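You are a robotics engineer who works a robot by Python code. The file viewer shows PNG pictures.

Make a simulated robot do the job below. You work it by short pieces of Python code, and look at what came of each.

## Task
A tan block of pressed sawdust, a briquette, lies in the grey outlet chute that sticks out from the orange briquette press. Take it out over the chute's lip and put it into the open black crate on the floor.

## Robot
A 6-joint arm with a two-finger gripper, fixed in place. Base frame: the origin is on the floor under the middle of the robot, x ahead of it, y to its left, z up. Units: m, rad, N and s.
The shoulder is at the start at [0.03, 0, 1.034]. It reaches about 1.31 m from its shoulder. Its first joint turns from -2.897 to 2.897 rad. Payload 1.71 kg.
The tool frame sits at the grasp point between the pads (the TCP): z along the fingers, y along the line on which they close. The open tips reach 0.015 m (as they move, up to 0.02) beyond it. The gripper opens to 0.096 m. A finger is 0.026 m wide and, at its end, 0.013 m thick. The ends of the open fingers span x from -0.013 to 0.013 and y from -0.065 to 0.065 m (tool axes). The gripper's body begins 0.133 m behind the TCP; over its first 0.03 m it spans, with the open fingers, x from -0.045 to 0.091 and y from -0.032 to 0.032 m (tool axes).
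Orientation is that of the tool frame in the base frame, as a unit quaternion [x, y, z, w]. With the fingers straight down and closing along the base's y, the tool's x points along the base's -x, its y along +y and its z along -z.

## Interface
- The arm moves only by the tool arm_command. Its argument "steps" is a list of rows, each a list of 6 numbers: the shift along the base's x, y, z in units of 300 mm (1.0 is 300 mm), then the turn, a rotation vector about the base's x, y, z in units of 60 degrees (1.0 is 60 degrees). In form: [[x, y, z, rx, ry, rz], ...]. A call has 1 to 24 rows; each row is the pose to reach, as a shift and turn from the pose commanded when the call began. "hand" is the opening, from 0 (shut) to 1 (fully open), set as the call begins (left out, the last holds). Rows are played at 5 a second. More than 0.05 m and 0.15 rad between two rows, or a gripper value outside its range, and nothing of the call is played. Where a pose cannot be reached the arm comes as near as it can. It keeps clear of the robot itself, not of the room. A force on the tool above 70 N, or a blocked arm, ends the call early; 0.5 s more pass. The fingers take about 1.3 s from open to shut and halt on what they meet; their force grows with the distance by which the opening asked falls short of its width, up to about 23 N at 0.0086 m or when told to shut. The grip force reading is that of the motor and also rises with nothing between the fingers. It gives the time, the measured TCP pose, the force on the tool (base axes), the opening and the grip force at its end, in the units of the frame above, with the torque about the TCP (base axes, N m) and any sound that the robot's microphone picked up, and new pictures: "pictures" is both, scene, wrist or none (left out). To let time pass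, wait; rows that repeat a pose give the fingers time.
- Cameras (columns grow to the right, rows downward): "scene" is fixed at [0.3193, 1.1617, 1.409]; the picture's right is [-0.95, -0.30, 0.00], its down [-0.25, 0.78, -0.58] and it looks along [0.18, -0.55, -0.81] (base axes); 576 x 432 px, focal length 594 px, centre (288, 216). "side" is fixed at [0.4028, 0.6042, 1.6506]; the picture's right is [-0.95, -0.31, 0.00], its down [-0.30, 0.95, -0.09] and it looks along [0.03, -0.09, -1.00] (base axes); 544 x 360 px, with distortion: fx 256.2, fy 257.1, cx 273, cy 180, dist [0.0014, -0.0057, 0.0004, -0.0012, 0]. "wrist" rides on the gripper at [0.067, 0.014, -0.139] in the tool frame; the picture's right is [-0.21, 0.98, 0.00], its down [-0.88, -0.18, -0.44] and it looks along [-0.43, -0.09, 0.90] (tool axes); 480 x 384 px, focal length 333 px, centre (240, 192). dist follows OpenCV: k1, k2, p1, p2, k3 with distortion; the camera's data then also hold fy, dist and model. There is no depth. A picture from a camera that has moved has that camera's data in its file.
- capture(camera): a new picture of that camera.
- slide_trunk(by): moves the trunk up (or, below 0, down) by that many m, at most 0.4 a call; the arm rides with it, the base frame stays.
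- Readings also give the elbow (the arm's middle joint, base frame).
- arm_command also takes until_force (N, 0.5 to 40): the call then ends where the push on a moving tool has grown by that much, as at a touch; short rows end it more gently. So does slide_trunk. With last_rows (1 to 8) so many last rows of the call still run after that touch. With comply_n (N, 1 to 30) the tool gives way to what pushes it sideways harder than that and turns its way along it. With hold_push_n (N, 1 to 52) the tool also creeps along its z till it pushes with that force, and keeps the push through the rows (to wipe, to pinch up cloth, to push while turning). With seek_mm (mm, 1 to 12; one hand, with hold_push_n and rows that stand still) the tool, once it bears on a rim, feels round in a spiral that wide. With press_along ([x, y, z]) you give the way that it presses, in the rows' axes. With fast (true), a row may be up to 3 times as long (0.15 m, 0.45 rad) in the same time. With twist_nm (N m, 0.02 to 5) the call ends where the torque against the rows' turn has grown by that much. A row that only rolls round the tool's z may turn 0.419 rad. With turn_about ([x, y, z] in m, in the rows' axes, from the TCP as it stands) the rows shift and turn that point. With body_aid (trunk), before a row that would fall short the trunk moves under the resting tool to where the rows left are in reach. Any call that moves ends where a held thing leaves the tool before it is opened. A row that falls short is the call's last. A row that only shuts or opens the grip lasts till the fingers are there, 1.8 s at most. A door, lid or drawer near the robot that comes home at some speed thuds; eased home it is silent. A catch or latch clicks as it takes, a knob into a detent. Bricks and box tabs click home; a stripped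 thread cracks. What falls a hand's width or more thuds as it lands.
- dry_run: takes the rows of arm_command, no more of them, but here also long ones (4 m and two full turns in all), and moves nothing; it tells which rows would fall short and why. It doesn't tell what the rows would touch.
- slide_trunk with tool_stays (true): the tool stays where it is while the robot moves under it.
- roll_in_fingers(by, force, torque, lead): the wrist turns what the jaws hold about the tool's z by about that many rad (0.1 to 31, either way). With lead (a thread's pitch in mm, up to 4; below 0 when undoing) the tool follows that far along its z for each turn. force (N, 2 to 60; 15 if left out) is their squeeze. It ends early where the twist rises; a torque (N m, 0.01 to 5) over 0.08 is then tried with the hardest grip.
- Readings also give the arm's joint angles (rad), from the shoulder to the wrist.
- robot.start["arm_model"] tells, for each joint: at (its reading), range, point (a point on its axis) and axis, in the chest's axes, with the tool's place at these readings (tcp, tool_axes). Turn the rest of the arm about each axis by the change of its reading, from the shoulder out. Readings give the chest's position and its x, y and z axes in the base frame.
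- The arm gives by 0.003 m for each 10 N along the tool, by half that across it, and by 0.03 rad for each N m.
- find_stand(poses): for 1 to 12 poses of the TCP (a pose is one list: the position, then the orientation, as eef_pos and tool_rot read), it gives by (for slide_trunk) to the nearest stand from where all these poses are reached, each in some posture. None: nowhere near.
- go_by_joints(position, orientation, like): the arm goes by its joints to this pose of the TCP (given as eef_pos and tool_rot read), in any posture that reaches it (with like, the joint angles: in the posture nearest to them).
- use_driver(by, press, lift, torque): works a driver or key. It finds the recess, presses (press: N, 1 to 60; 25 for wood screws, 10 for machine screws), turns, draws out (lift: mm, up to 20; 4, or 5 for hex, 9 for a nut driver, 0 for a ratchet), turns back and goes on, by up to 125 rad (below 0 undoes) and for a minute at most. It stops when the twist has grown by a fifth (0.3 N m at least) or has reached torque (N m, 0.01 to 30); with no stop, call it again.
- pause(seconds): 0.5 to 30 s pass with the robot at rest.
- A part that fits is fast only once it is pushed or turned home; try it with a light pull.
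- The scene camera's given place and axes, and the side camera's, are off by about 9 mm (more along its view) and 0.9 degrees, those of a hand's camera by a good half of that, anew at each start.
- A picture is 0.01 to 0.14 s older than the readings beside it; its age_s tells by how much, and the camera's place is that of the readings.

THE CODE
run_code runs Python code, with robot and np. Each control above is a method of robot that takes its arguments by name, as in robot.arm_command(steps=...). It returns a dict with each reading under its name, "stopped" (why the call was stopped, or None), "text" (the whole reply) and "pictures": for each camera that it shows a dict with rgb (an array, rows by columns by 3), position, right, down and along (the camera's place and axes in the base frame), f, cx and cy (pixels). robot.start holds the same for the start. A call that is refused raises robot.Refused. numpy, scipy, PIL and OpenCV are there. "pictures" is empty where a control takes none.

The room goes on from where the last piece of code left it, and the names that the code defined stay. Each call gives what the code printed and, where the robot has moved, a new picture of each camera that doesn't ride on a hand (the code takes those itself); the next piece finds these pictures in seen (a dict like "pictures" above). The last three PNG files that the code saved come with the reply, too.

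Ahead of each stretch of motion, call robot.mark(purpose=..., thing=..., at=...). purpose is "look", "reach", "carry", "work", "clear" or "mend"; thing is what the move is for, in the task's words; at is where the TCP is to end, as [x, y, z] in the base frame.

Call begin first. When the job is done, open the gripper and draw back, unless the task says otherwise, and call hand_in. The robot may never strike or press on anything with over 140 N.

Request:
begin()

```text
The code runs in /workdir/runs/start0.
time: 0.0
eef_pos: [0.1727, 0.3921, 1.0487]
tool_rot: [0.001, 1.0, 0.001, 0.0]
wrist_force: [0.0, -0.1, -0.2]
moment: [0.05, -0.04, 0.01]
opening: 0.0961
grasp_force: 0.1
joint angles: [-1.267, -0.188, 0.0, 2.073, -0.014, 1.564, 1.267]
elbow: [-0.0018, -0.088, 1.5256]
trunk travel left (down, up): [-0.201, 0.189]
chest position: [0.0166, -0.0002, 1.034]
chest axes: [[0.9999, -0.0002, -0.0155], [0.0002, 1.0, -0.0001], [0.0155, 0.0, 0.9999]]
at 0 s; pictures: scene, side
```

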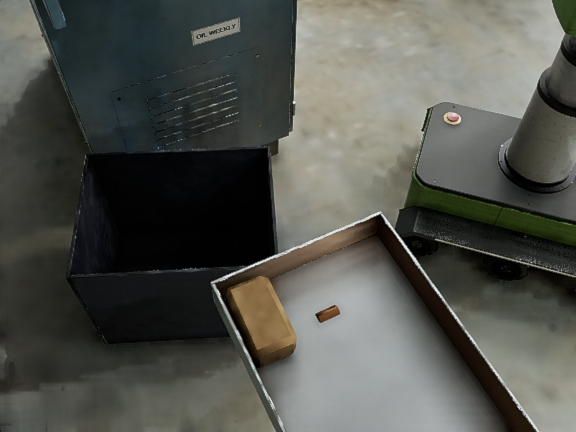

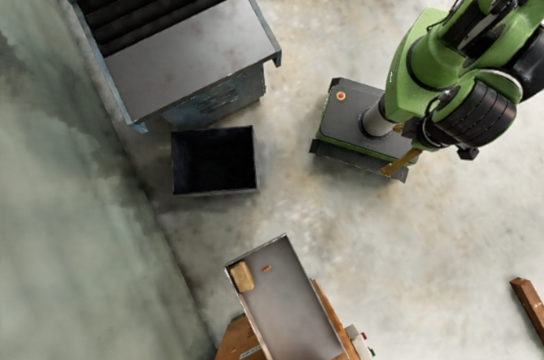

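```python
from PIL import Image
import cv2
s=robot.start
print(s.keys())
for k,v in s.items():
    if k not in('pictures',): print(k,v)
for k,p in s['pictures'].items():
    print(k,{a:b for a,b in p.items() if a!='rgb'})
w=robot.capture(camera='wrist')
print(w['text'])
for k,p in w['pictures'].items():
    print(k,{a:b for a,b in p.items() if a!='rgb'})
Image.fromarray(w['pictures']['wrist']['rgb']).resize((960,768),Image.LANCZOS).save('w0.png')
Image.fromarray(s['pictures']['scene']['rgb']).resize((1152,864),Image.LANCZOS).save('sc0.png')
Image.fromarray(s['pictures']['side']['rgb']).resize((1360,900),Image.LANCZOS).save('si0.png')
```

```text
dict_keys(['stopped', 'text', 'time', 'eef_pos', 'tool_rot', 'wrist_force', 'moment', 'opening', 'grasp_force', 'joint angles', 'elbow', 'trunk travel left (down, up)', 'chest position', 'chest axes', 'pictures', 'arm_model'])
stopped None
text time: 0.0
eef_pos: [0.1727, 0.3921, 1.0487]
tool_rot: [0.001, 1.0, 0.001, 0.0]
wrist_force: [0.0, -0.1, -0.2]
moment: [0.05, -0.04, 0.01]
opening: 0.0961
grasp_force: 0.1
joint angles: [-1.267, -0.188, 0.0, 2.073, -0.014, 1.564, 1.267]
elbow: [-0.0018, -0.088, 1.5256]
trunk travel left (down, up): [-0.201, 0.189]
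chest position: [0.0166, -0.0002, 1.034]
chest axes: [[0.9999, -0.0002, -0.0155], [0.0002, 1.0, -0.0001], [0.0155, 0.0, 0.9999]]
time 0.0
eef_pos [0.1727, 0.3921, 1.0487]
tool_rot [0.001, 1.0, 0.001, 0.0]
wrist_force [0.0, -0.1, -0.2]
moment [0.05, -0.04, 0.01]
opening 0.0961
grasp_force 0.1
joint angles [-1.267, -0.188, 0.0, 2.073, -0.014, 1.564, 1.267]
elbow [-0.0018, -0.088, 1.5256]
trunk travel left (down, up) [-0.201, 0.189]
chest position [0.0166, -0.0002, 1.034]
chest axes [[0.9999, -0.0002, -0.0155], [0.0002, 1.0, -0.0001], [0.0155, 0.0, 0.9999]]
arm_model {'at': [-1.26659, -0.18867, 0.0, 2.0731, -0.01361, 1.56434, 1.26676], 'range': [[-2.86234, 2.86234], [-0.90757, 1.46608], [0.0, 0.0], [0.48869, 2.9147], [-2.86234, 2.86234], [-2.00713, 2.00713], [-3.00197, 3.00197]], 'point': [[0.0167, 0.0, -0.1773], [0.014, -0.0001, 0.0006], [0.0033, -0.0269, 0.1476], [-0.0217, -0.0894, 0.4905], [0.1027, 0.2959, 0.2705], [0.1327, 0.3913, 0.271], [0.1346, 0.3915, 0.206]], 'axis': [[0.0155, 0.0001, -0.9999], [0.0, 0.0, 0.0], [0.0, 0.0, 0.0], [0.0, 0.0, 0.0], [0.2994, 0.9541, 0.0047], [-0.9537, 0.2994, -0.0283], [0.0304, 0.0021, -0.9995]], 'slides': [False, False, False, False, False, False, False], 'tcp': [0.1403, 0.3919, 0.0191], 'tool_axes': [[-0.9995, 0.0001, -0.0304], [0.0001, 1.0, 0.0021], [0.0304, 0.0021, -0.9995]]}
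scene {'position': array([0.3193, 1.1617, 1.409 ]), 'right': array([-0.9533, -0.3022,  0.    ]), 'down': array([-0.2463,  0.7769, -0.5795]), 'along': array([ 0.1751, -0.5524, -0.815 ]), 'f': 593.5, 'cx': 288.0, 'cy': 216.0, 'age_s': 0.033}
wrist {'position': array([0.1048, 0.4044, 1.1864]), 'right': array([0.2053, 0.9787, 0.0034]), 'down': array([ 0.8769, -0.1855,  0.4435]), 'along': array([ 0.4347, -0.0881, -0.8962]), 'f': 332.9, 'cx': 240.0, 'cy': 192.0, 'age_s': 0.035}
side {'position': array([0.4028, 0.6042, 1.6506]), 'right': array([-0.9522, -0.3054,  0.    ]), 'down': array([-0.304 ,  0.948 , -0.0938]), 'along': array([ 0.0286, -0.0893, -0.9956]), 'f': 256.2, 'cx': 273.0, 'cy': 180.0, 'fy': 257.1, 'dist': array([ 0.0014, -0.0057,  0.0004, -0.0012,  0.    ]), 'model': 'radial', 'age_s': 0.027}
taken
wrist {'position': array([0.1048, 0.4044, 1.1864]), 'right': array([0.2053, 0.9787, 0.0034]), 'down': array([ 0.8769, -0.1855,  0.4435]), 'along': array([ 0.4347, -0.0881, -0.8962]), 'f': 332.9, 'cx': 240.0, 'cy': 192.0, 'age_s': 0.035}
at 0 s; pictures: w0.png, sc0.png, si0.png
```

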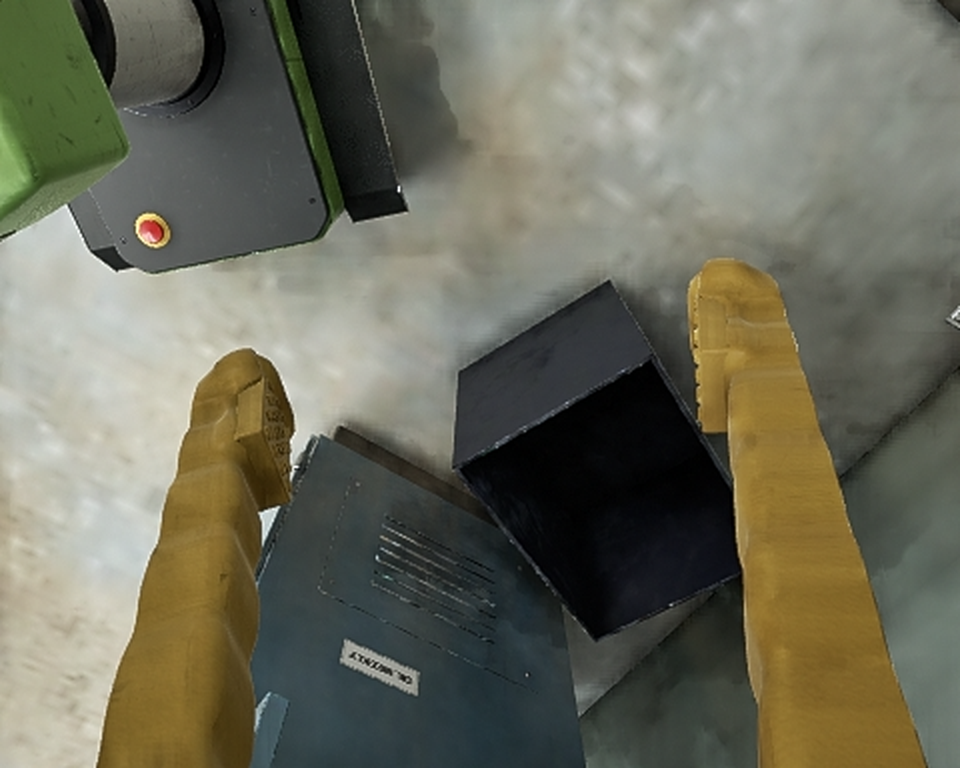

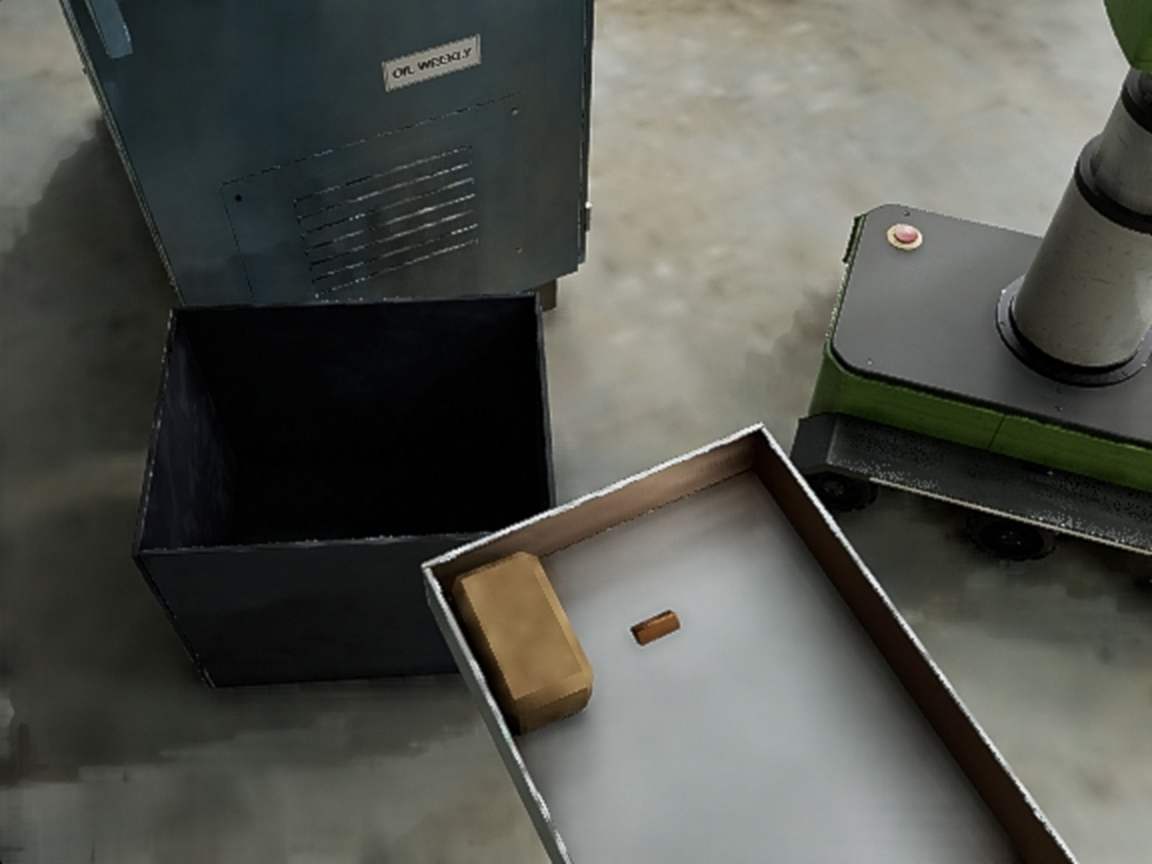

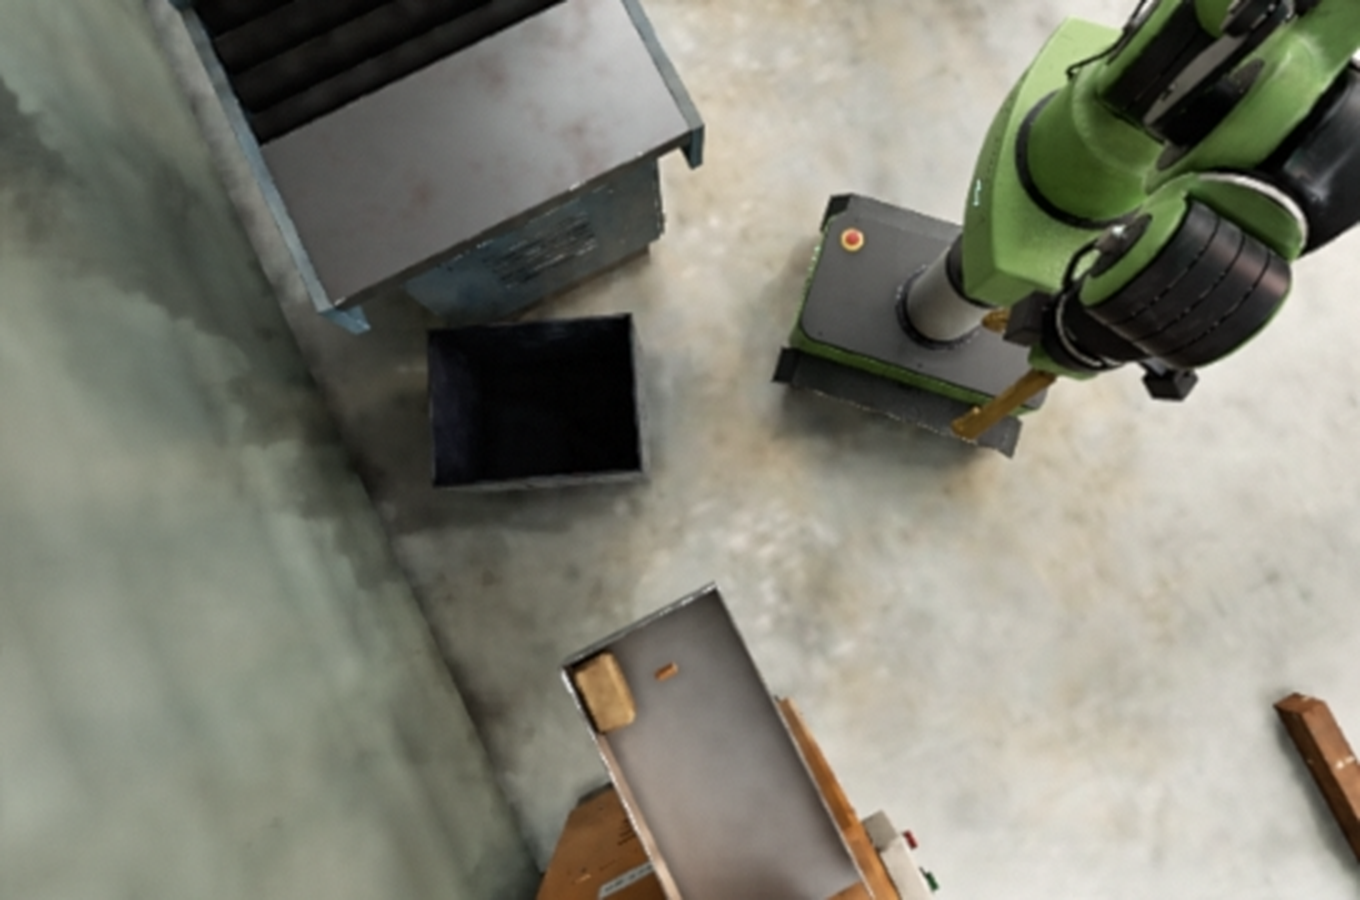

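```python
P=s['pictures']
def crop(p,box,k,name,gamma=1.0,grid=10):
    from PIL import ImageDraw
    a=p['rgb'] if isinstance(p,dict) else p
    a=(255*(a/255.)**gamma).astype(np.uint8)
    im=Image.fromarray(a).crop(box).resize(((box[2]-box[0])*k,(box[3]-box[1])*k),Image.BICUBIC)
    d=ImageDraw.Draw(im)
    for x in range((box[0]//grid+1)*grid,box[2],grid):
        X=(x-box[0]+.5)*k; d.line([X,0,X,8],fill='yellow'); d.text((X-8,9),str(x),fill='yellow')
        for y in range((box[1]//grid+1)*grid,box[3],grid):
            Y=(y-box[1]+.5)*k; d.point([(X,Y),(X+1,Y),(X,Y+1),(X-1,Y),(X,Y-1)],fill='cyan')
    for y in range((box[1]//grid+1)*grid,box[3],grid):
        Y=(y-box[1]+.5)*k; d.line([0,Y,8,Y],fill='yellow'); d.text((10,Y-5),str(y),fill='yellow')
    im.save(name)
crop(P['scene'],(195,250,355,390),7,'a.png',0.7)
crop(P['side'],(210,220,340,360),7,'b.png',0.8)
```

```text
at 0 s; pictures: a.png, b.png
```

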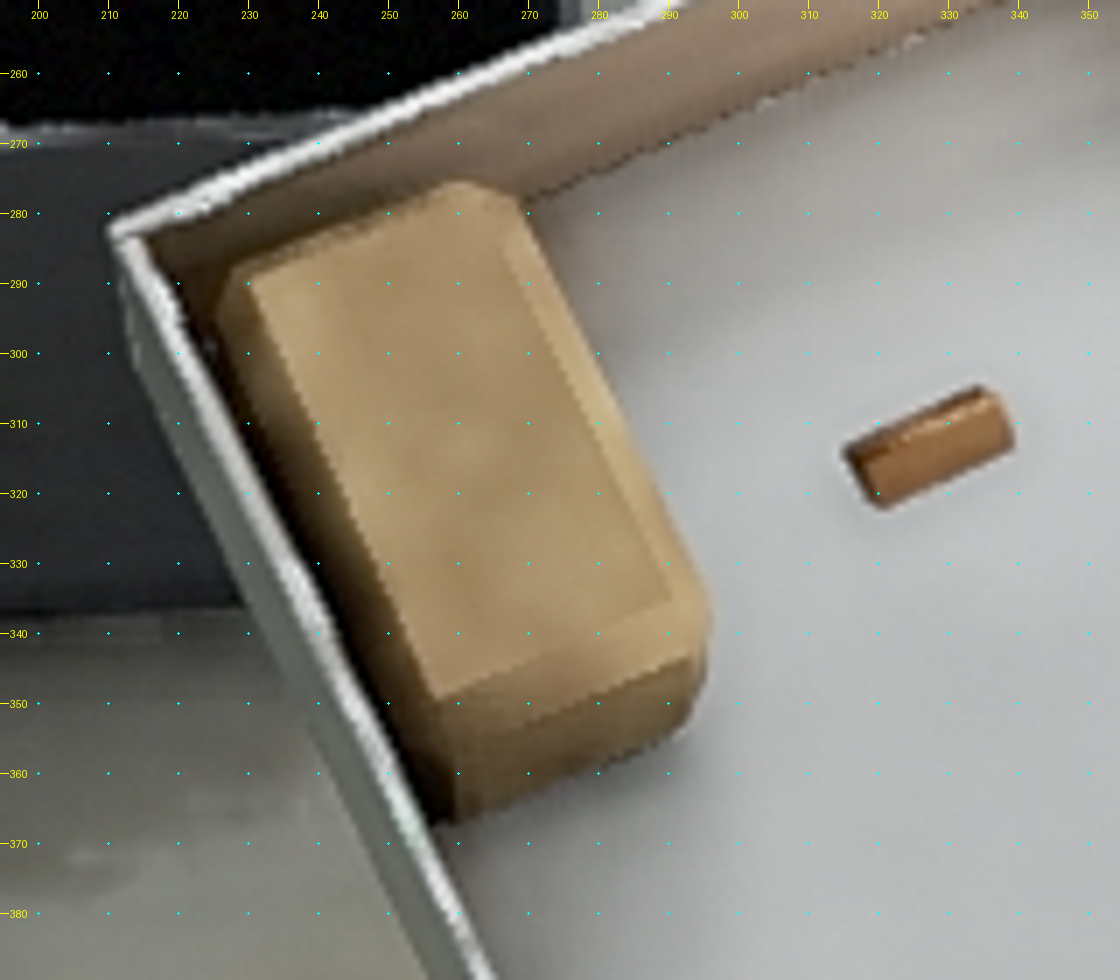

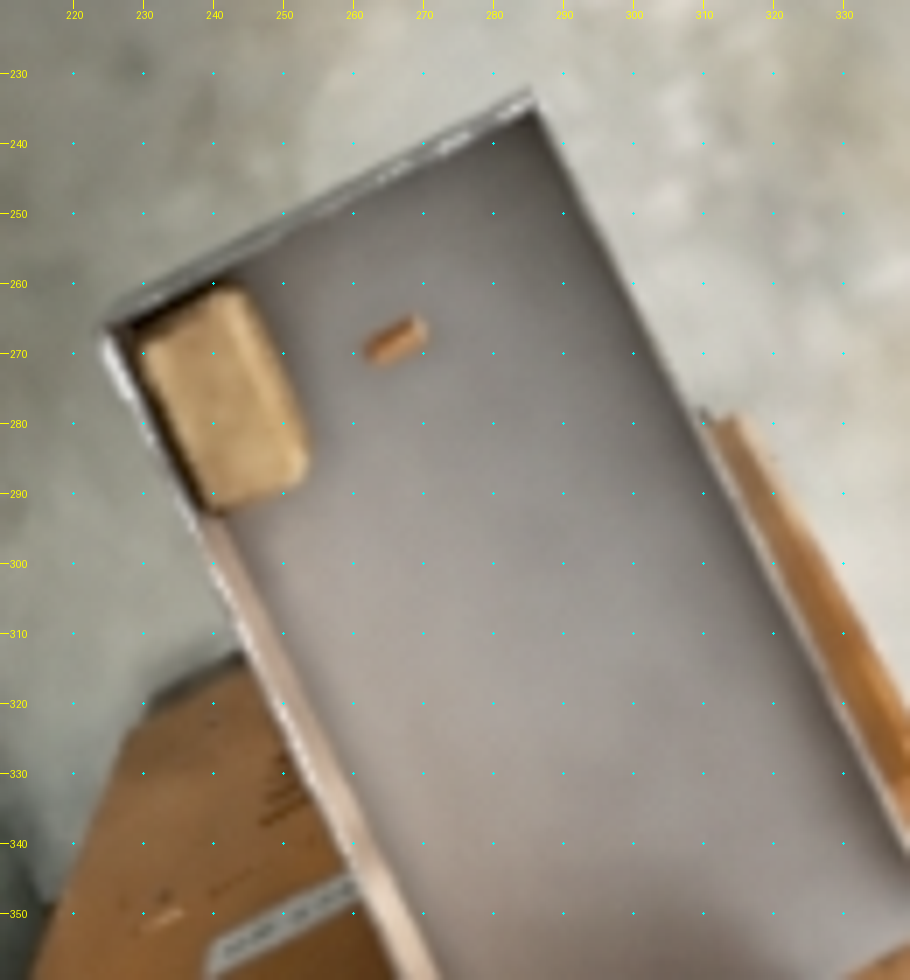

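```python
def ray(p,u,v):
    fy=p.get('fy',p['f'])
    x=(u-p['cx'])/p['f'];y=(v-p['cy'])/fy
    if 'dist' in p:
        K=np.array([[p['f'],0,p['cx']],[0,fy,p['cy']],[0,0,1]])
        x,y=cv2.undistortPoints(np.array([[[u,v]]],float),K,np.array(p['dist']))[0,0]
    d=np.array(p['along'])+x*np.array(p['right'])+y*np.array(p['down'])
    return np.array(p['position']),d/np.linalg.norm(d)
def tri(*obs):
    A=np.zeros((3,3));b=np.zeros(3);R=[]
    for p,u,v in obs:
        o,d=ray(p,u,v);M=np.eye(3)-np.outer(d,d);A+=M;b+=M@o;R.append((o,M))
    X=np.linalg.solve(A,b)
    return X.round(4),[round(float(np.linalg.norm(M@(X-o))),4) for o,M in R]
def onz(p,u,v,z):
    o,d=ray(p,u,v);return o+d*(z-o[2])/d[2]
def proj(p,X):
    d=np.array(X)-p['position'];z=d@p['along']
    return np.array([p['cx']+p['f']*(d@p['right'])/z,p['cy']+p.get('fy',p['f'])*(d@p['down'])/z]).T
sc,si,wr=P['scene'],P['side'],P['wrist']
print('lipL',tri((sc,211,282.5),(si,224.3,266.5)))
print('lipL3',tri((sc,211,282.5),(si,224.3,266.5),(wr,474,160)))
print('lipR',tri((sc,380.5,212.5),(si,285.5,233.5)))
print('bit',tri((sc,327.5,313),(si,266,268)))
print('b top FL',tri((sc,230.5,289.5),(si,230.5,269.5)))
print('b top FR',tri((sc,262,277),(si,242,262.5)))
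print('b top NL',tri((sc,257,349),(si,240,290)))
print('b top NR',tri((sc,290.5,335),(si,251.5,284.5)))
print('crate')
print(tri((sc,86,154),(si,171.5,132),(wr,298,320)))
print(tri((sc,270,146.5),(si,252.5,125.5),(wr,227,234)))
print(tri((sc,67,276),(si,173.5,194.5)))
print(tri((si,257.5,189),(wr,327,178)))
print('floor',onz(sc,104,343,0),onz(wr,305,140,0),onz(wr,229,186,0))
print('estop',tri((sc,452,117),(si,340.7,95.5),(wr,75,115)))
crop(P['scene'],(50,130,300,360),4,'a.png',0.45,20)
crop(P['side'],(160,110,280,210),8,'b.png',0.45)
crop(P['wrist'],(200,120,480,340),4,'c.png',0.45,20)
```

```text
lipL (array([0.5044, 0.8525, 0.7742]), [0.0105, 0.0105])
lipL3 (array([0.496 , 0.831 , 0.6234]), [0.0727, 0.0595, 0.0868])
lipR (array([0.3369, 0.6854, 0.7703]), [0.0045, 0.0045])
bit (array([0.3656, 0.8249, 0.7239]), [0.0076, 0.0076])
b top FL (array([0.4801, 0.8546, 0.7743]), [0.0089, 0.0089])
b top FR (array([0.4512, 0.823 , 0.767 ]), [0.0088, 0.0088])
b top NL (array([0.4283, 0.9114, 0.7602]), [0.0076, 0.0076])
b top NR (array([0.3969, 0.8828, 0.7592]), [0.0074, 0.0074])
crate
(array([1.0347, 0.4168, 0.3521]), [0.0182, 0.018, 0.0006])
(array([0.6413, 0.2532, 0.3437]), [0.0109, 0.0129, 0.0023])
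(array([0.9165, 0.7182, 0.3448]), [0.0169, 0.0169])
(array([0.498 , 0.5569, 0.3907]), [0.0003, 0.0003])
floor [0.94643368 0.72284792 0.        ] [ 5.20196015e-01  5.66680194e-01 -2.22044605e-16] [0.64546795 0.25077668 0.        ]
estop (array([ 0.2305, -0.108 ,  0.2205]), [0.0107, 0.0107, 0.0003])
at 0 s; pictures: a.png, b.png, c.png
```

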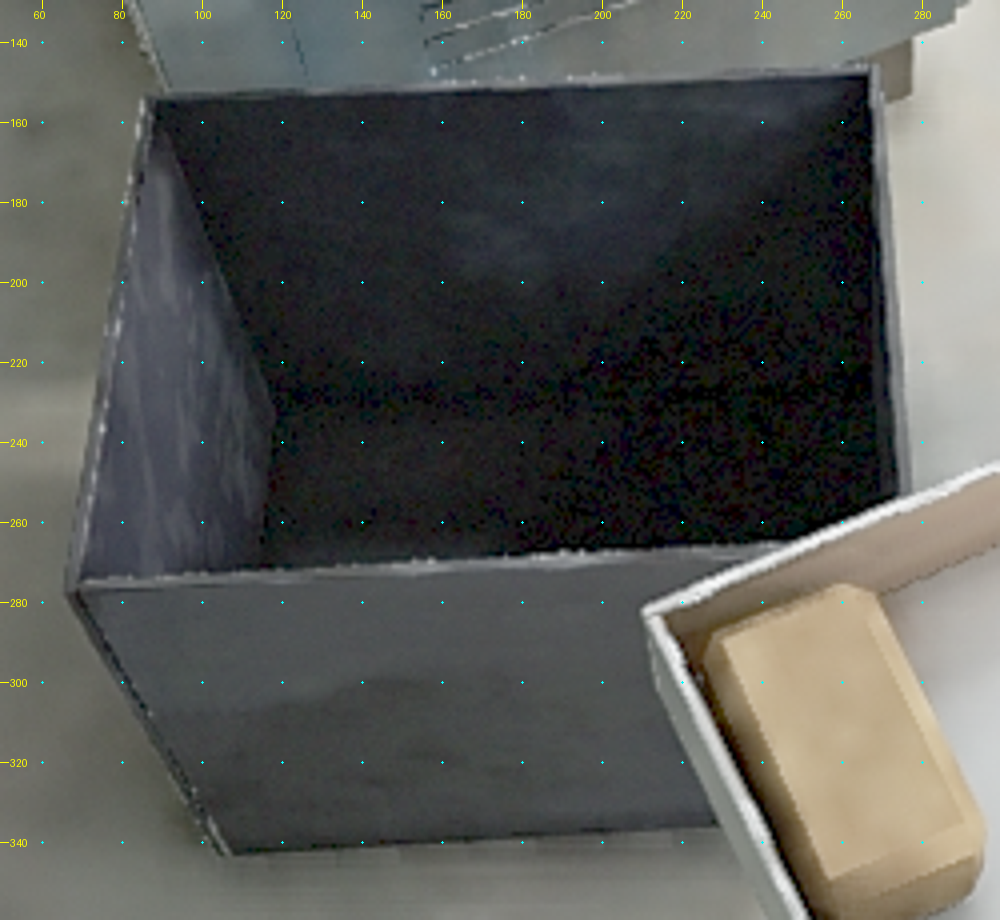

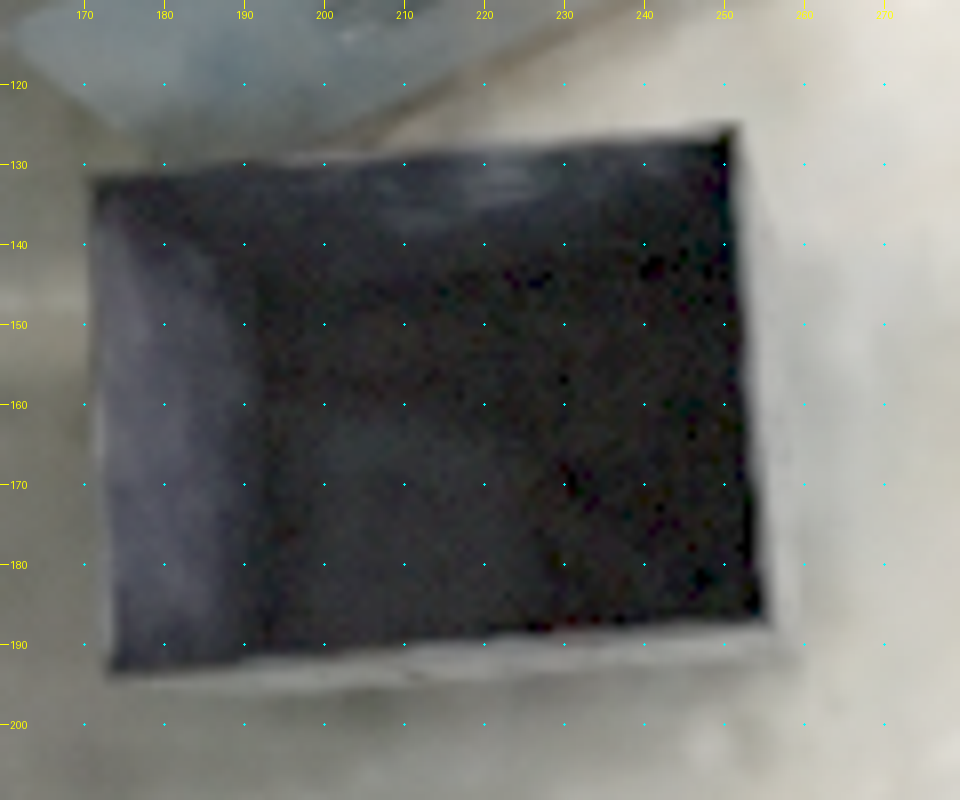

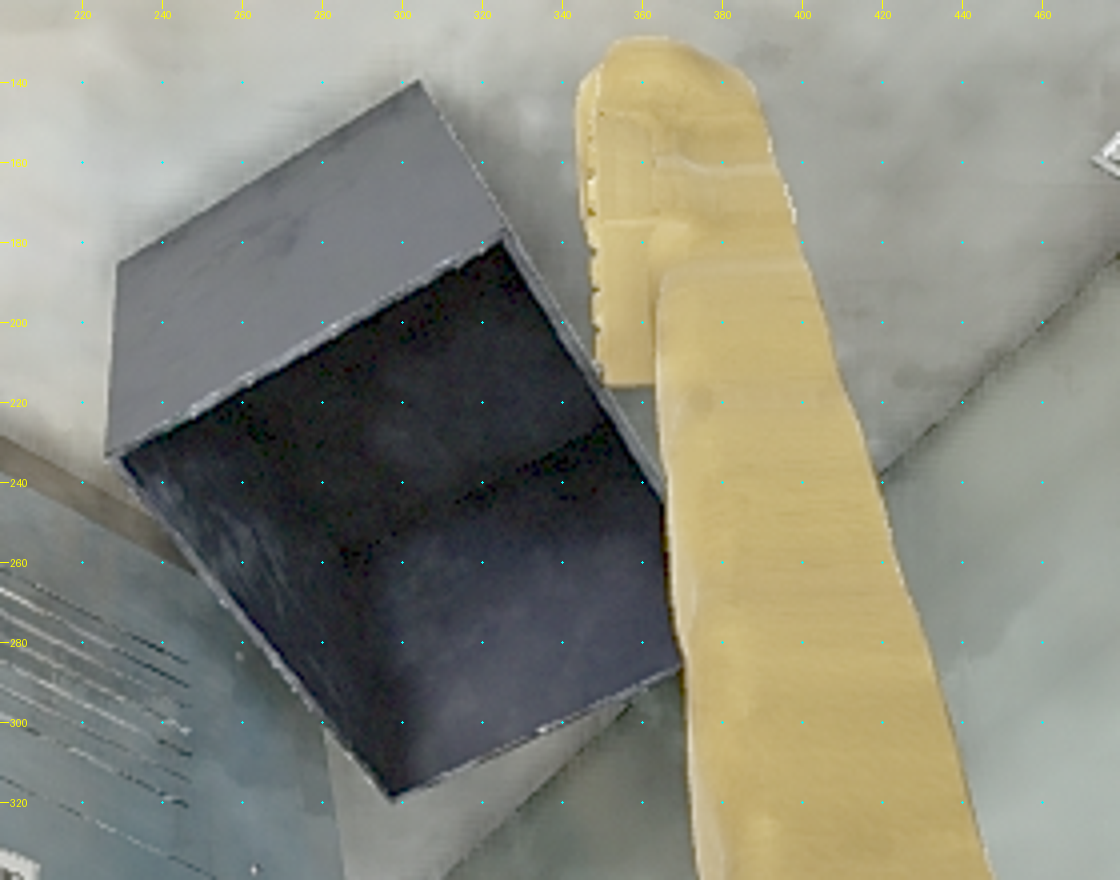

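```python
from scipy.optimize import least_squares
from scipy.spatial.transform import Rotation as Rot
def adj(p,d):
    # d: 3 shift (cam axes), 3 rot (cam axes)
    M=np.array([p['right'],p['down'],p['along']]).T
    q=dict(p);M2=M@Rot.from_rotvec(d[3:]).as_matrix()
    q['position']=np.array(p['position'])+M@d[:3];q['right'],q['down'],q['along']=M2.T
    return q
def cratepts(c):
    cx,cy,a,L,W,H=c
    e1=np.array([np.cos(a),np.sin(a),0]);e2=np.array([-np.sin(a),np.cos(a),0]);o=np.array([cx,cy,0])
    f=lambda i,j,k:o+i*L/2*e1+j*W/2*e2+np.array([0,0,k*H])
    return f
crate_obs=[('sc',(1,-1,1),85.5,153.5),('sc',(-1,-1,1),269.5,146),('sc',(1,1,1),66.5,277.5),('sc',(1,1,0),104.5,343.5),
('si',(1,-1,1),170.3,131.3),('si',(-1,-1,1),252.5,124.7),('si',(1,1,1),172.7,194.7),('si',(-1,1,1),256.7,188.7),
('w0',(1,-1,1),298,320.5),('w0',(-1,-1,1),226,233.5),('w0',(-1,1,1),326,176.5),('w0',(-1,1,0),304.5,139.5),('w0',(-1,-1,0),229,185.5)]
pts={'lipL':[('sc',210.5,282.3),('si',224,266.5)],'lipR':[('sc',380.7,212),('si',285.7,233),('w0',473,159.5)],
'bit':[('sc',327.5,313),('si',266,268)],'estop':[('sc',452,116.5),('si',340.9,95.3),('w0',74.7,115)],
'bc':[('sc',260,312),('si',240.8,276.8)]}
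cams={'sc':(sc,0),'si':(si,1),'w0':(wr,2)}
def solve(pts,cams,extra=None):
    names=list(pts)
    X0=[tri(*[(cams[c][0],u,v) for c,u,v in pts[n]])[0] for n in names]
    x0=np.r_[np.zeros(18),[0.78,0.49,0.38,0.44,0.33,0.35],np.ravel(X0)]
    def un(x):
        C={k:adj(p,x[6*i:6*i+6]) for k,(p,i) in cams.items()}
        return C,x[18:24],dict(zip(names,x[24:].reshape(-1,3)))
    def res(x):
        C,c,X=un(x);r=[]
        for i,k in enumerate([1,1,.55]):
            r+=list(x[6*i:6*i+6]/(k*np.array([.005,.005,.008,.009,.009,.009])))
        f=cratepts(c)
        for cn,ijk,u,v in crate_obs: r+=list((proj(C[cn],f(*ijk))-[u,v])/0.8)
        for n in names:
            for cn,u,v in pts[n]: r+=list((proj(C[cn],X[n])-[u,v])/0.7)
        r.append((X['lipL'][2]-X['lipR'][2])/0.001)
        if extra: r+=list(extra(C,X))
        return np.array(r)
    o=least_squares(res,x0)
    print('cost',o.cost,'cam',o.x[:18].reshape(3,6).round(4))
    sd=np.sqrt(np.diag(np.linalg.inv(o.jac.T@o.jac)))
    C,c,X=un(o.x)
    print('crate',c.round(4),sd[18:24].round(4))
    for i,n in enumerate(names): print(n,X[n].round(4),sd[24+3*i:27+3*i].round(4),[ (proj(C[cn],X[n])-[u,v]).round(1).tolist() for cn,u,v in pts[n]])
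    return C,c,X
C,cr,X=solve(pts,cams)
zl=X['lipL'][2]
for z in (zl,zl-0.01):
    q=[onz(C['sc'],u,v,z) for u,v in [(230.5,289.5),(263,277.5),(290.5,335),(257,349)]]
    print(np.round(q,4),[np.linalg.norm(q[i]-q[i-1]).round(4) for i in range(4)])
print(onz(C['sc'],280,431,zl),onz(C['sc'],536,431,zl),onz(C['si'],267,359,zl),onz(C['si'],340,342,zl))
print(robot.find_stand(poses=[[cr[0],cr[1],0.04,0,1,0,0]]))
print(robot.find_stand(poses=[[0.44,0.87,0.74,0,1,0,0]]))
print(robot.find_stand(poses=[[0.68,0.45,0.04,0,1,0,0]]))
```

```text
cost 17.196129232032753 cam [[ 0.0035  0.0088  0.001   0.003   0.009  -0.0073]
 [ 0.0026 -0.0054 -0.0047 -0.004  -0.0074 -0.0014]
 [ 0.0004  0.0019  0.0009  0.0042 -0.0036  0.0033]]
crate [0.7801 0.486  0.3819 0.4361 0.3366 0.3359] [0.0055 0.0048 0.0051 0.0028 0.0023 0.0032]
lipL [0.5055 0.8527 0.7615] [0.0038 0.0037 0.0034] [[0.3, 0.6], [-0.9, -1.3]]
lipR [0.3302 0.6819 0.761 ] [0.0033 0.0034 0.0033] [[-0.1, 0.0], [1.6, -0.2], [0.3, 0.5]]
bit [0.3612 0.8266 0.7187] [0.0036 0.0039 0.0052] [[-0.0, -0.0], [0.1, 0.0]]
estop [ 0.2256 -0.1074  0.2248] [0.0052 0.0085 0.0107] [[-0.1, 0.1], [0.6, -0.0], [0.1, 0.2]]
bc [0.4355 0.8706 0.7598] [0.0037 0.0039 0.0049] [[-0.0, -0.0], [0.1, 0.0]]
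[[0.4793 0.8539 0.7615]
 [0.447  0.8258 0.7615]
 [0.3917 0.8883 0.7615]
 [0.423  0.9166 0.7615]] [np.float64(0.0842), np.float64(0.0427), np.float64(0.0835), np.float64(0.0422)]
[[0.4818 0.8491 0.7515]
 [0.4491 0.8205 0.7515]
 [0.3929 0.884  0.7515]
 [0.4247 0.9127 0.7515]] [np.float64(0.0855), np.float64(0.0434), np.float64(0.0848), np.float64(0.0428)]
[0.36948758 0.99565365 0.76152419] [0.11098784 0.91257266 0.76152419] [0.26969257 1.09187689 0.76152419] [0.05617049 0.96654184 0.76152419]
{'stopped': None, 'text': 'by: None', 'by': None, 'pictures': {}}
{'stopped': None, 'text': 'by: 0.0', 'by': 0.0, 'pictures': {}}
{'stopped': None, 'text': 'by: None', 'by': None, 'pictures': {}}
at 0 s; pictures: scene, side
```

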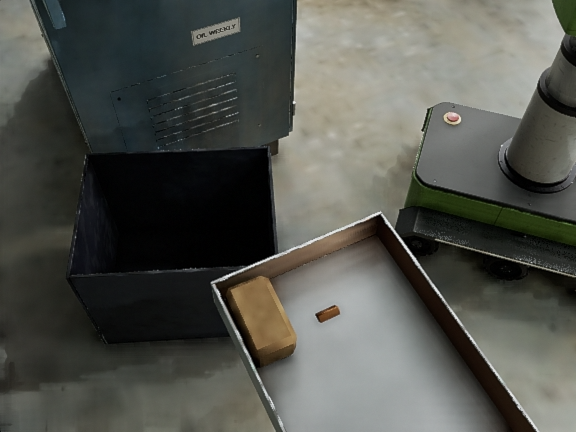

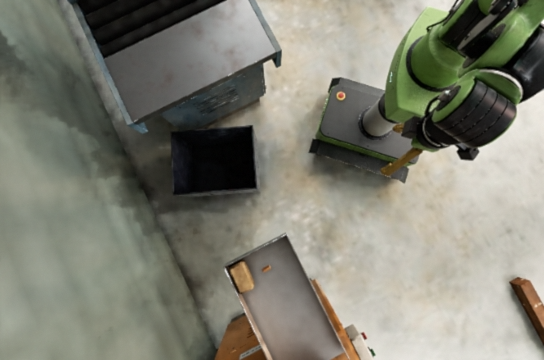

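```python
O=X['lipL'].copy();O[2]=0
U=X['lipR']-X['lipL'];U[2]=0;U/=np.linalg.norm(U);V=np.array([U[1],-U[0],0]);Z=np.array([0,0,1.])
print(U,V)
def ch(u,v,z): return O+u*U+v*V+z*Z
def toch(p): return np.array([(p-O)@U,(p-O)@V,p[2]])
def Rdown(ydir):
    y=np.array(ydir,float);z=-Z;return Rot.from_matrix(np.array([np.cross(y,z),y,z]).T)
Rg=Rdown(-U)
e1=np.array([np.cos(cr[2]),np.sin(cr[2]),0]);e2=np.array([-e1[1],e1[0],0]);cc=np.array([cr[0],cr[1],0])
Rc=Rdown(e1)
for a,b in [(-0.13,-0.04),(-0.11,-0.04),(-0.09,-0.04),(-0.05,-0.03),(0,0)]:
  for tilt in (0,0.2):
    R_=Rot.from_rotvec(-tilt*e2)*Rc
    for z in np.arange(0.10,0.34,0.01):
        r=robot.find_stand(poses=[list(cc+a*e1+b*e2+z*Z)+list(R_.as_quat())])
        if r['by'] is not None:
            print(a,b,tilt,round(z,3),r['by']);break
cmd={'p':np.array(s['eef_pos']),'R':Rot.from_quat(s['tool_rot'])}
def rows_of(poses):
    return [list(map(float,np.r_[(p-cmd['p'])/0.3,(R*cmd['R'].inv()).as_rotvec()/(np.pi/3)])) for p,R in poses]
print(robot.dry_run(steps=rows_of([(ch(0.055,0.061,0.83),Rg),(ch(0.055,0.061,0.74),Rg)]))['text'])
for n,(u,v,z) in {'floorcornerR':(378,234,0.715),'floorR2':(378,234,0.72),'floorR3':(378,234,0.71),'bitL':(317,318,0.72),'bitR':(337,308,0.72)}.items(): print(n,toch(onz(C['sc'],u,v,z)).round(4))
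print(toch(X['lipR']))
```

```text
[-0.71612037 -0.6979768   0.        ] [-0.6979768   0.71612037  0.        ]
-0.13 -0.04 0 0.21 -0.2
-0.13 -0.04 0.2 0.2 -0.2
-0.11 -0.04 0 0.22 -0.2
-0.11 -0.04 0.2 0.2 -0.2
-0.09 -0.04 0 0.23 -0.2
-0.09 -0.04 0.2 0.21 -0.2
-0.05 -0.03 0 0.25 -0.2
-0.05 -0.03 0.2 0.23 -0.2
0 0 0 0.29 -0.2
0 0 0.2 0.26 -0.2
would fall short: row 1, 2 (row 1: the arm would meet the robot's body; short by 0.476 m and 0.663 rad; another posture of the arm reaches the last pose; with body_aid the robot looks for a place from which the rows are in reach)
floorcornerR [0.2448 0.0052 0.715 ]
floorR2 [0.2425 0.0078 0.72  ]
floorR3 [0.2472 0.0026 0.71  ]
bitL [0.106  0.0827 0.72  ]
bitR [0.1355 0.0817 0.72  ]
[ 2.44799967e-01 -8.81026988e-18  7.60952170e-01]
at 0 s; pictures: scene, side
```

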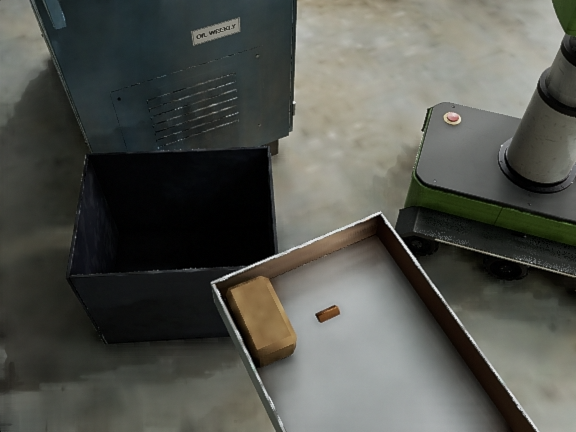

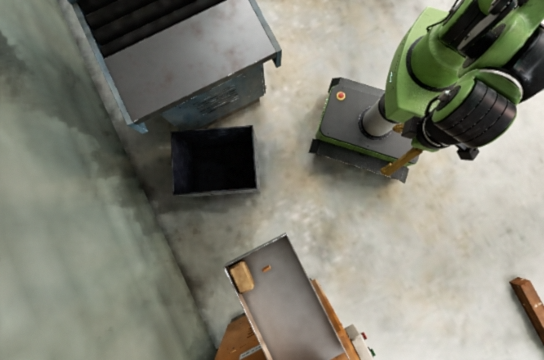

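```python
from scipy.spatial.transform import Slerp
def line(p1,R1,n,p0=None,R0=None):
    p0=cmd['p'] if p0 is None else p0;R0=cmd['R'] if R0 is None else R0
    sl=Slerp([0,1],Rot.concatenate([R0,R1]))
    return [(p0+(p1-p0)*t,sl(t)) for t in np.linspace(0,1,n+1)[1:]]
H=ch(0.055,0.061,0.83)
print(robot.dry_run(steps=rows_of(line(H,Rg,16)))['text'])
print(robot.dry_run(steps=rows_of(line(H,cmd['R'],16)))['text'])
print(robot.dry_run(steps=rows_of(line(H+0.2*Z,Rg,16)+[(H,Rg)]))['text'])
for d in ([0,0,-0.2],[0.05,0.15,-0.2],[0.1,0.25,0],[0.1,0.25,-0.2],[0.2,0,0]):
    print(d,robot.dry_run(steps=rows_of(line(cmd['p']+d,cmd['R'],10)))['text'])
print(robot.find_stand(poses=[list(H)+list(Rg.as_quat())]))
```

```text
would fall short: row 3, 4, 5, 6, 7, 8, 9, 10, 11, 12, 13, 14, 15, 16 (row 3: the arm would meet the robot's body; short by 0.009 m and 0.017 rad; another posture of the arm reaches the last pose; with body_aid the robot looks for a place from which the rows are in reach)
would fall short: row 3, 4, 5, 6, 7, 8, 9, 10, 11, 12, 13, 14, 15, 16 (row 3: the arm would meet the robot's body; short by 0.009 m and 0.0 rad; another posture of the arm reaches the last pose; with body_aid the robot looks for a place from which the rows are in reach)
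would fall short: row 4, 5, 6, 7, 8, 9, 10, 11, 12, 13, 14, 15, 16, 17 (row 4: the arm would meet the robot's body; short by 0.026 m and 0.035 rad; another posture of the arm reaches the last pose; with body_aid the robot looks for a place from which the rows are in reach)
[0, 0, -0.2] would fall short: row 8, 9, 10 (row 8: the arm would meet the robot's body; short by 0.012 m and 0.0 rad; the last pose is in reach with the trunk moved by 0.05 m; with body_aid the robot looks for a place from which the rows are in reach)
[0.05, 0.15, -0.2] would fall short: row 5, 6, 7, 8, 9, 10 (row 5: the arm would meet the robot's body; short by 0.015 m and 0.0 rad; another posture of the arm reaches the last pose; with body_aid the robot looks for a place from which the rows are in reach)
[0.1, 0.25, 0] would fall short: row 4, 5, 6, 7, 8, 9, 10 (row 4: the arm would meet the robot's body; short by 0.006 m and 0.0 rad; another posture of the arm reaches the last pose; with body_aid the robot looks for a place from which the rows are in reach)
[0.1, 0.25, -0.2] would fall short: row 3, 4, 5, 6, 7, 8, 9, 10 (row 3: the arm would meet the robot's body; short by 0.007 m and 0.0 rad; another posture of the arm reaches the last pose; with body_aid the robot looks for a place from which the rows are in reach)
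[0.2, 0, 0] every row is in reach
{'stopped': None, 'text': 'by: 0.0', 'by': 0.0, 'pictures': {}}
at 0 s; pictures: scene, side
```

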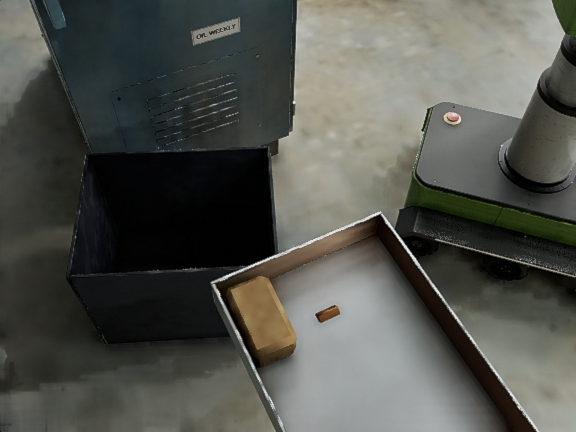

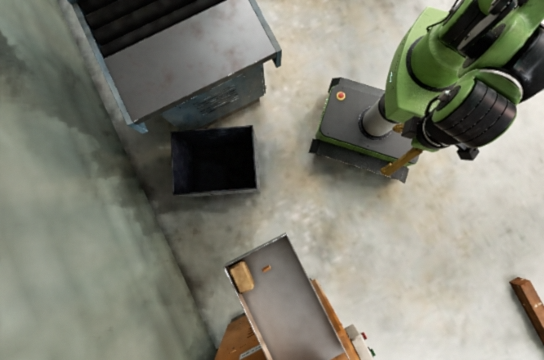

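```python
def bez(ctrl,R1,n,R0=None,ease=False):
    R0=cmd['R'] if R0 is None else R0
    sl=Slerp([0,1],Rot.concatenate([R0,R1]));out=[]
    for t in np.linspace(0,1,n+1)[1:]:
        if ease: t=0.5*t+0.5*(3*t*t-2*t**3)
        q=[np.array(c,float) for c in ctrl]
        while len(q)>1: q=[a+(b-a)*t for a,b in zip(q,q[1:])]
        out.append((q[0],sl(min(t,1))))
    return out
for d in ([0.1,0.1,0],[0.15,0.1,0],[0.2,0.1,0],[0.3,0.1,0],[0.4,0,0],[0.6,-0.1,0],[-0.1,0.2,0],[-0.3,0.2,0],[0.1,0.2,0.1],[0.1,0.2,0.3]):
    print(d,robot.dry_run(steps=rows_of(bez([cmd['p'],cmd['p']+d,H],Rg,20)))['text'][-260:])
for d in ([0.4,0,0],[0.6,0,0],[0,0.3,0],[-0.2,0.3,0],[0,0,0.2]):
    print(d,robot.dry_run(steps=rows_of(line(cmd['p']+d,cmd['R'],20)))['text'])
```

```text
[0.1, 0.1, 0] : row 7, 8, 9, 10, 11, 12, 13, 14, 15, 16, 17, 18, 19, 20 (row 7: the arm would meet the robot's body; short by 0.019 m and 0.035 rad; another posture of the arm reaches the last pose; with body_aid the robot looks for a place from which the rows are in reach)
[0.15, 0.1, 0] t: row 7, 8, 9, 10, 11, 12, 13, 14, 15, 16, 17, 18, 19, 20 (row 7: the arm would meet the robot's body; short by 0.02 m and 0.035 rad; another posture of the arm reaches the last pose; with body_aid the robot looks for a place from which the rows are in reach)
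[0.2, 0.1, 0] : row 7, 8, 9, 10, 11, 12, 13, 14, 15, 16, 17, 18, 19, 20 (row 7: the arm would meet the robot's body; short by 0.024 m and 0.035 rad; another posture of the arm reaches the last pose; with body_aid the robot looks for a place from which the rows are in reach)
[0.3, 0.1, 0] ow 6, 7, 8, 9, 10, 11, 12, 13, 14, 15, 16, 17, 18, 19, 20 (row 6: the arm would meet the robot's body; short by 0.018 m and 0.035 rad; another posture of the arm reaches the last pose; with body_aid the robot looks for a place from which the rows are in reach)
[0.4, 0, 0] ow 6, 7, 8, 9, 10, 11, 12, 13, 14, 15, 16, 17, 18, 19, 20 (row 6: the arm would meet the robot's body; short by 0.013 m and 0.017 rad; another posture of the arm reaches the last pose; with body_aid the robot looks for a place from which the rows are in reach)
[0.6, -0.1, 0] w 5, 6, 7, 8, 9, 10, 11, 12, 13, 14, 15, 16, 17, 18, 19, 20 (row 5: the arm would meet the robot's body; short by 0.006 m and 0.0 rad; another posture of the arm reaches the last pose; with body_aid the robot looks for a place from which the rows are in reach)
[-0.1, 0.2, 0] 5, 6, 7, 8, 9, 10, 11, 12, 13, 14, 15, 16, 17, 18, 19, 20 (row 5: the arm would meet the robot's body; short by 0.015 m and 0.035 rad; another posture of the arm reaches the last pose; with body_aid the robot looks for a place from which the rows are in reach)
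[-0.3, 0.2, 0] 5, 6, 7, 8, 9, 10, 11, 12, 13, 14, 15, 16, 17, 18, 19, 20 (row 5: the arm would meet the robot's body; short by 0.017 m and 0.035 rad; another posture of the arm reaches the last pose; with body_aid the robot looks for a place from which the rows are in reach)
[0.1, 0.2, 0.1] 5, 6, 7, 8, 9, 10, 11, 12, 13, 14, 15, 16, 17, 18, 19, 20 (row 5: the arm would meet the robot's body; short by 0.006 m and 0.017 rad; another posture of the arm reaches the last pose; with body_aid the robot looks for a place from which the rows are in reach)
[0.1, 0.2, 0.3] 5, 6, 7, 8, 9, 10, 11, 12, 13, 14, 15, 16, 17, 18, 19, 20 (row 5: the arm would meet the robot's body; short by 0.019 m and 0.035 rad; another posture of the arm reaches the last pose; with body_aid the robot looks for a place from which the rows are in reach)
[0.4, 0, 0] would fall short: row 12, 13, 14, 15, 16, 17, 18, 19, 20 (row 12: the arm would meet the robot's body; short by 0.005 m and 0.0 rad; another posture of the arm reaches the last pose; with body_aid the robot looks for a place from which the rows are in reach)
[0.6, 0, 0] would fall short: row 8, 9, 10, 11, 12, 13, 14, 15, 16, 17, 18, 19, 20 (row 8: the arm would meet the robot's body; short by 0.006 m and 0.0 rad; another posture of the arm reaches the last pose; with body_aid the robot looks for a place from which the rows are in reach)
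[0, 0.3, 0] would fall short: row 7, 8, 9, 10, 11, 12, 13, 14, 15, 16, 17, 18, 19, 20 (row 7: the arm would meet the robot's body; short by 0.012 m and 0.0 rad; another posture of the arm reaches the last pose; with body_aid the robot looks for a place from which the rows are in reach)
[-0.2, 0.3, 0] would fall short: row 7, 8, 9, 10, 11, 12, 13, 14, 15, 16, 17, 18, 19, 20 (row 7: the arm would meet the robot's body; short by 0.013 m and 0.0 rad; no clear posture reaches the last pose from here; with body_aid the robot looks for a place from which the rows are in reach)
[0, 0, 0.2] would fall short: row 18, 19, 20 (row 18: the arm would meet the robot's body; short by 0.011 m and 0.0 rad; the last pose is in reach with the trunk moved by 0.05 m; with body_aid the robot looks for a place from which the rows are in reach)
at 0 s; pictures: scene, side
```

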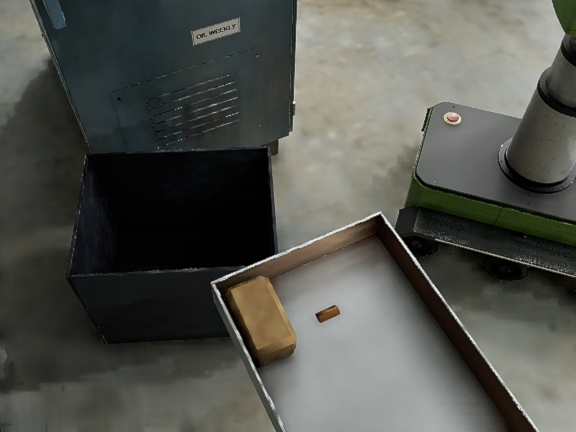

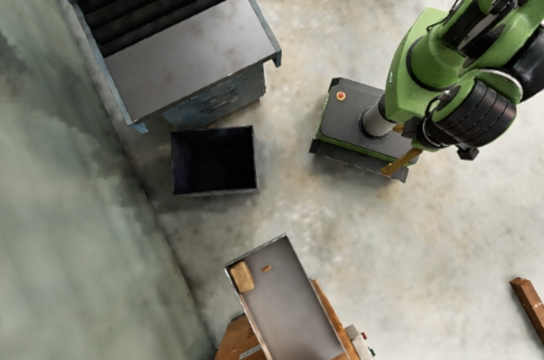

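```python
import re
rad=np.array([0.2994,0.9541,0]);tan=np.cross(Z,rad)
def ik2(r,z):
    a,b=0.4993,0.5505;d=np.hypot(r,z)
    sh=np.pi/2-(np.arctan2(z,r)+np.arccos((a*a+d*d-b*b)/(2*a*d)))
    el=np.pi-np.arccos((a*a+b*b-d*d)/(2*a*b))
    return sh,el-0.096
for ang in range(-100,121,15):
    a=np.radians(ang);d=0.4*(np.cos(a)*rad+np.sin(a)*Z)
    t=robot.dry_run(steps=rows_of([(cmd['p']+d,cmd['R'])]))['text']
    m=re.search(r'short by ([\d.]+) m',t)
    if m:
        L=0.4-float(m.group(1));r=0.41+L*np.cos(a);z=0.271+L*np.sin(a)
        print(ang,round(L,3),np.round([r,z],3),np.round(ik2(r,z),3),t[24:75])
    else: print(ang,t)
for nm,R_ in {'yaw-90':Rot.from_rotvec(-1.57*Z),'yaw-160':Rot.from_rotvec(-2.0*Z),'yaw90':Rot.from_rotvec(1.57*Z),'tiltout':Rot.from_rotvec(-0.5*tan),'tiltside':Rot.from_rotvec(0.4*rad),'tiltside-':Rot.from_rotvec(-0.4*rad)}.items():
    print(nm,robot.dry_run(steps=rows_of([(cmd['p'],R_*cmd['R']),(cmd['p']+0.3*rad,R_*cmd['R'])]))['text'])
```

```text
-100 0.169 [0.381 0.105] [-0.006  2.28 ] (row 1: the arm would meet the robot's body; short 
-85 0.139 [0.422 0.133] [0.023 2.181] (row 1: the arm would meet the robot's body; short 
-70 0.122 [0.452 0.156] [0.042 2.105] (row 1: the arm would meet the robot's body; short 
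-55 0.112 [0.474 0.179] [0.052 2.042] (row 1: the arm would meet the robot's body; short 
-40 0.093 [0.481 0.211] [0.024 2.001] (row 1: the arm would meet the robot's body; short 
-25 0.092 [0.493 0.232] [0.024 1.957] (row 1: the arm would meet the robot's body; short 
-10 0.095 [0.504 0.255] [0.021 1.915] (row 1: the arm would meet the robot's body; short 
5 0.099 [0.509 0.28 ] [0.008 1.878] (row 1: the arm would meet the robot's body; short 
20 0.108 [0.511 0.308] [-0.009  1.839] (row 1: the arm would meet the robot's body; short 
35 0.118 [0.507 0.339] [-0.04  1.81] (row 1: the arm would meet the robot's body; short 
50 0.131 [0.494 0.371] [-0.083  1.79 ] (row 1: the arm would meet the robot's body; short 
65 0.144 [0.471 0.402] [-0.144  1.788] (row 1: the arm would meet the robot's body; short 
80 0.158 [0.437 0.427] [-0.222  1.806] (row 1: the arm would meet the robot's body; short 
95 0.179 [0.394 0.449] [-0.317  1.837] (row 1: the arm would meet the robot's body; short 
110 0.203 [0.341 0.462] [-0.434  1.893] (row 1: the arm would meet the robot's body; short 
yaw-90 would fall short: row 2 (row 2: the arm would meet the robot's body; short by 0.203 m and 0.0 rad; another posture of the arm reaches the last pose; with body_aid the robot looks for a place from which the rows are in reach)
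yaw-160 would fall short: row 1, 2 (row 1: joint 6 at its end (1 is at the shoulder); short by 0.001 m and 0.209 rad; no clear posture reaches the last pose from here; it does with the tool turned by [-0.105, -0.244, 0.0] rad about the base axes; with body_aid the robot looks for a place from which the rows are in reach)
yaw90 would fall short: row 2 (row 2: the arm would meet the robot's body; short by 0.202 m and 0.0 rad; another posture of the arm reaches the last pose; with body_aid the robot looks for a place from which the rows are in reach)
tiltout would fall short: row 2 (row 2: the arm would meet the robot's body; short by 0.093 m and 0.0 rad; the last pose is in reach with the trunk moved by 0.1 m; with body_aid the robot looks for a place from which the rows are in reach)
tiltside would fall short: row 2 (row 2: the arm would meet the robot's body; short by 0.191 m and 0.0 rad; another posture of the arm reaches the last pose; with body_aid the robot looks for a place from which the rows are in reach)
tiltside- would fall short: row 2 (row 2: the arm would meet the robot's body; short by 0.235 m and 0.0 rad; another posture of the arm reaches the last pose; with body_aid the robot looks for a place from which the rows are in reach)
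at 0 s; pictures: scene, side
```

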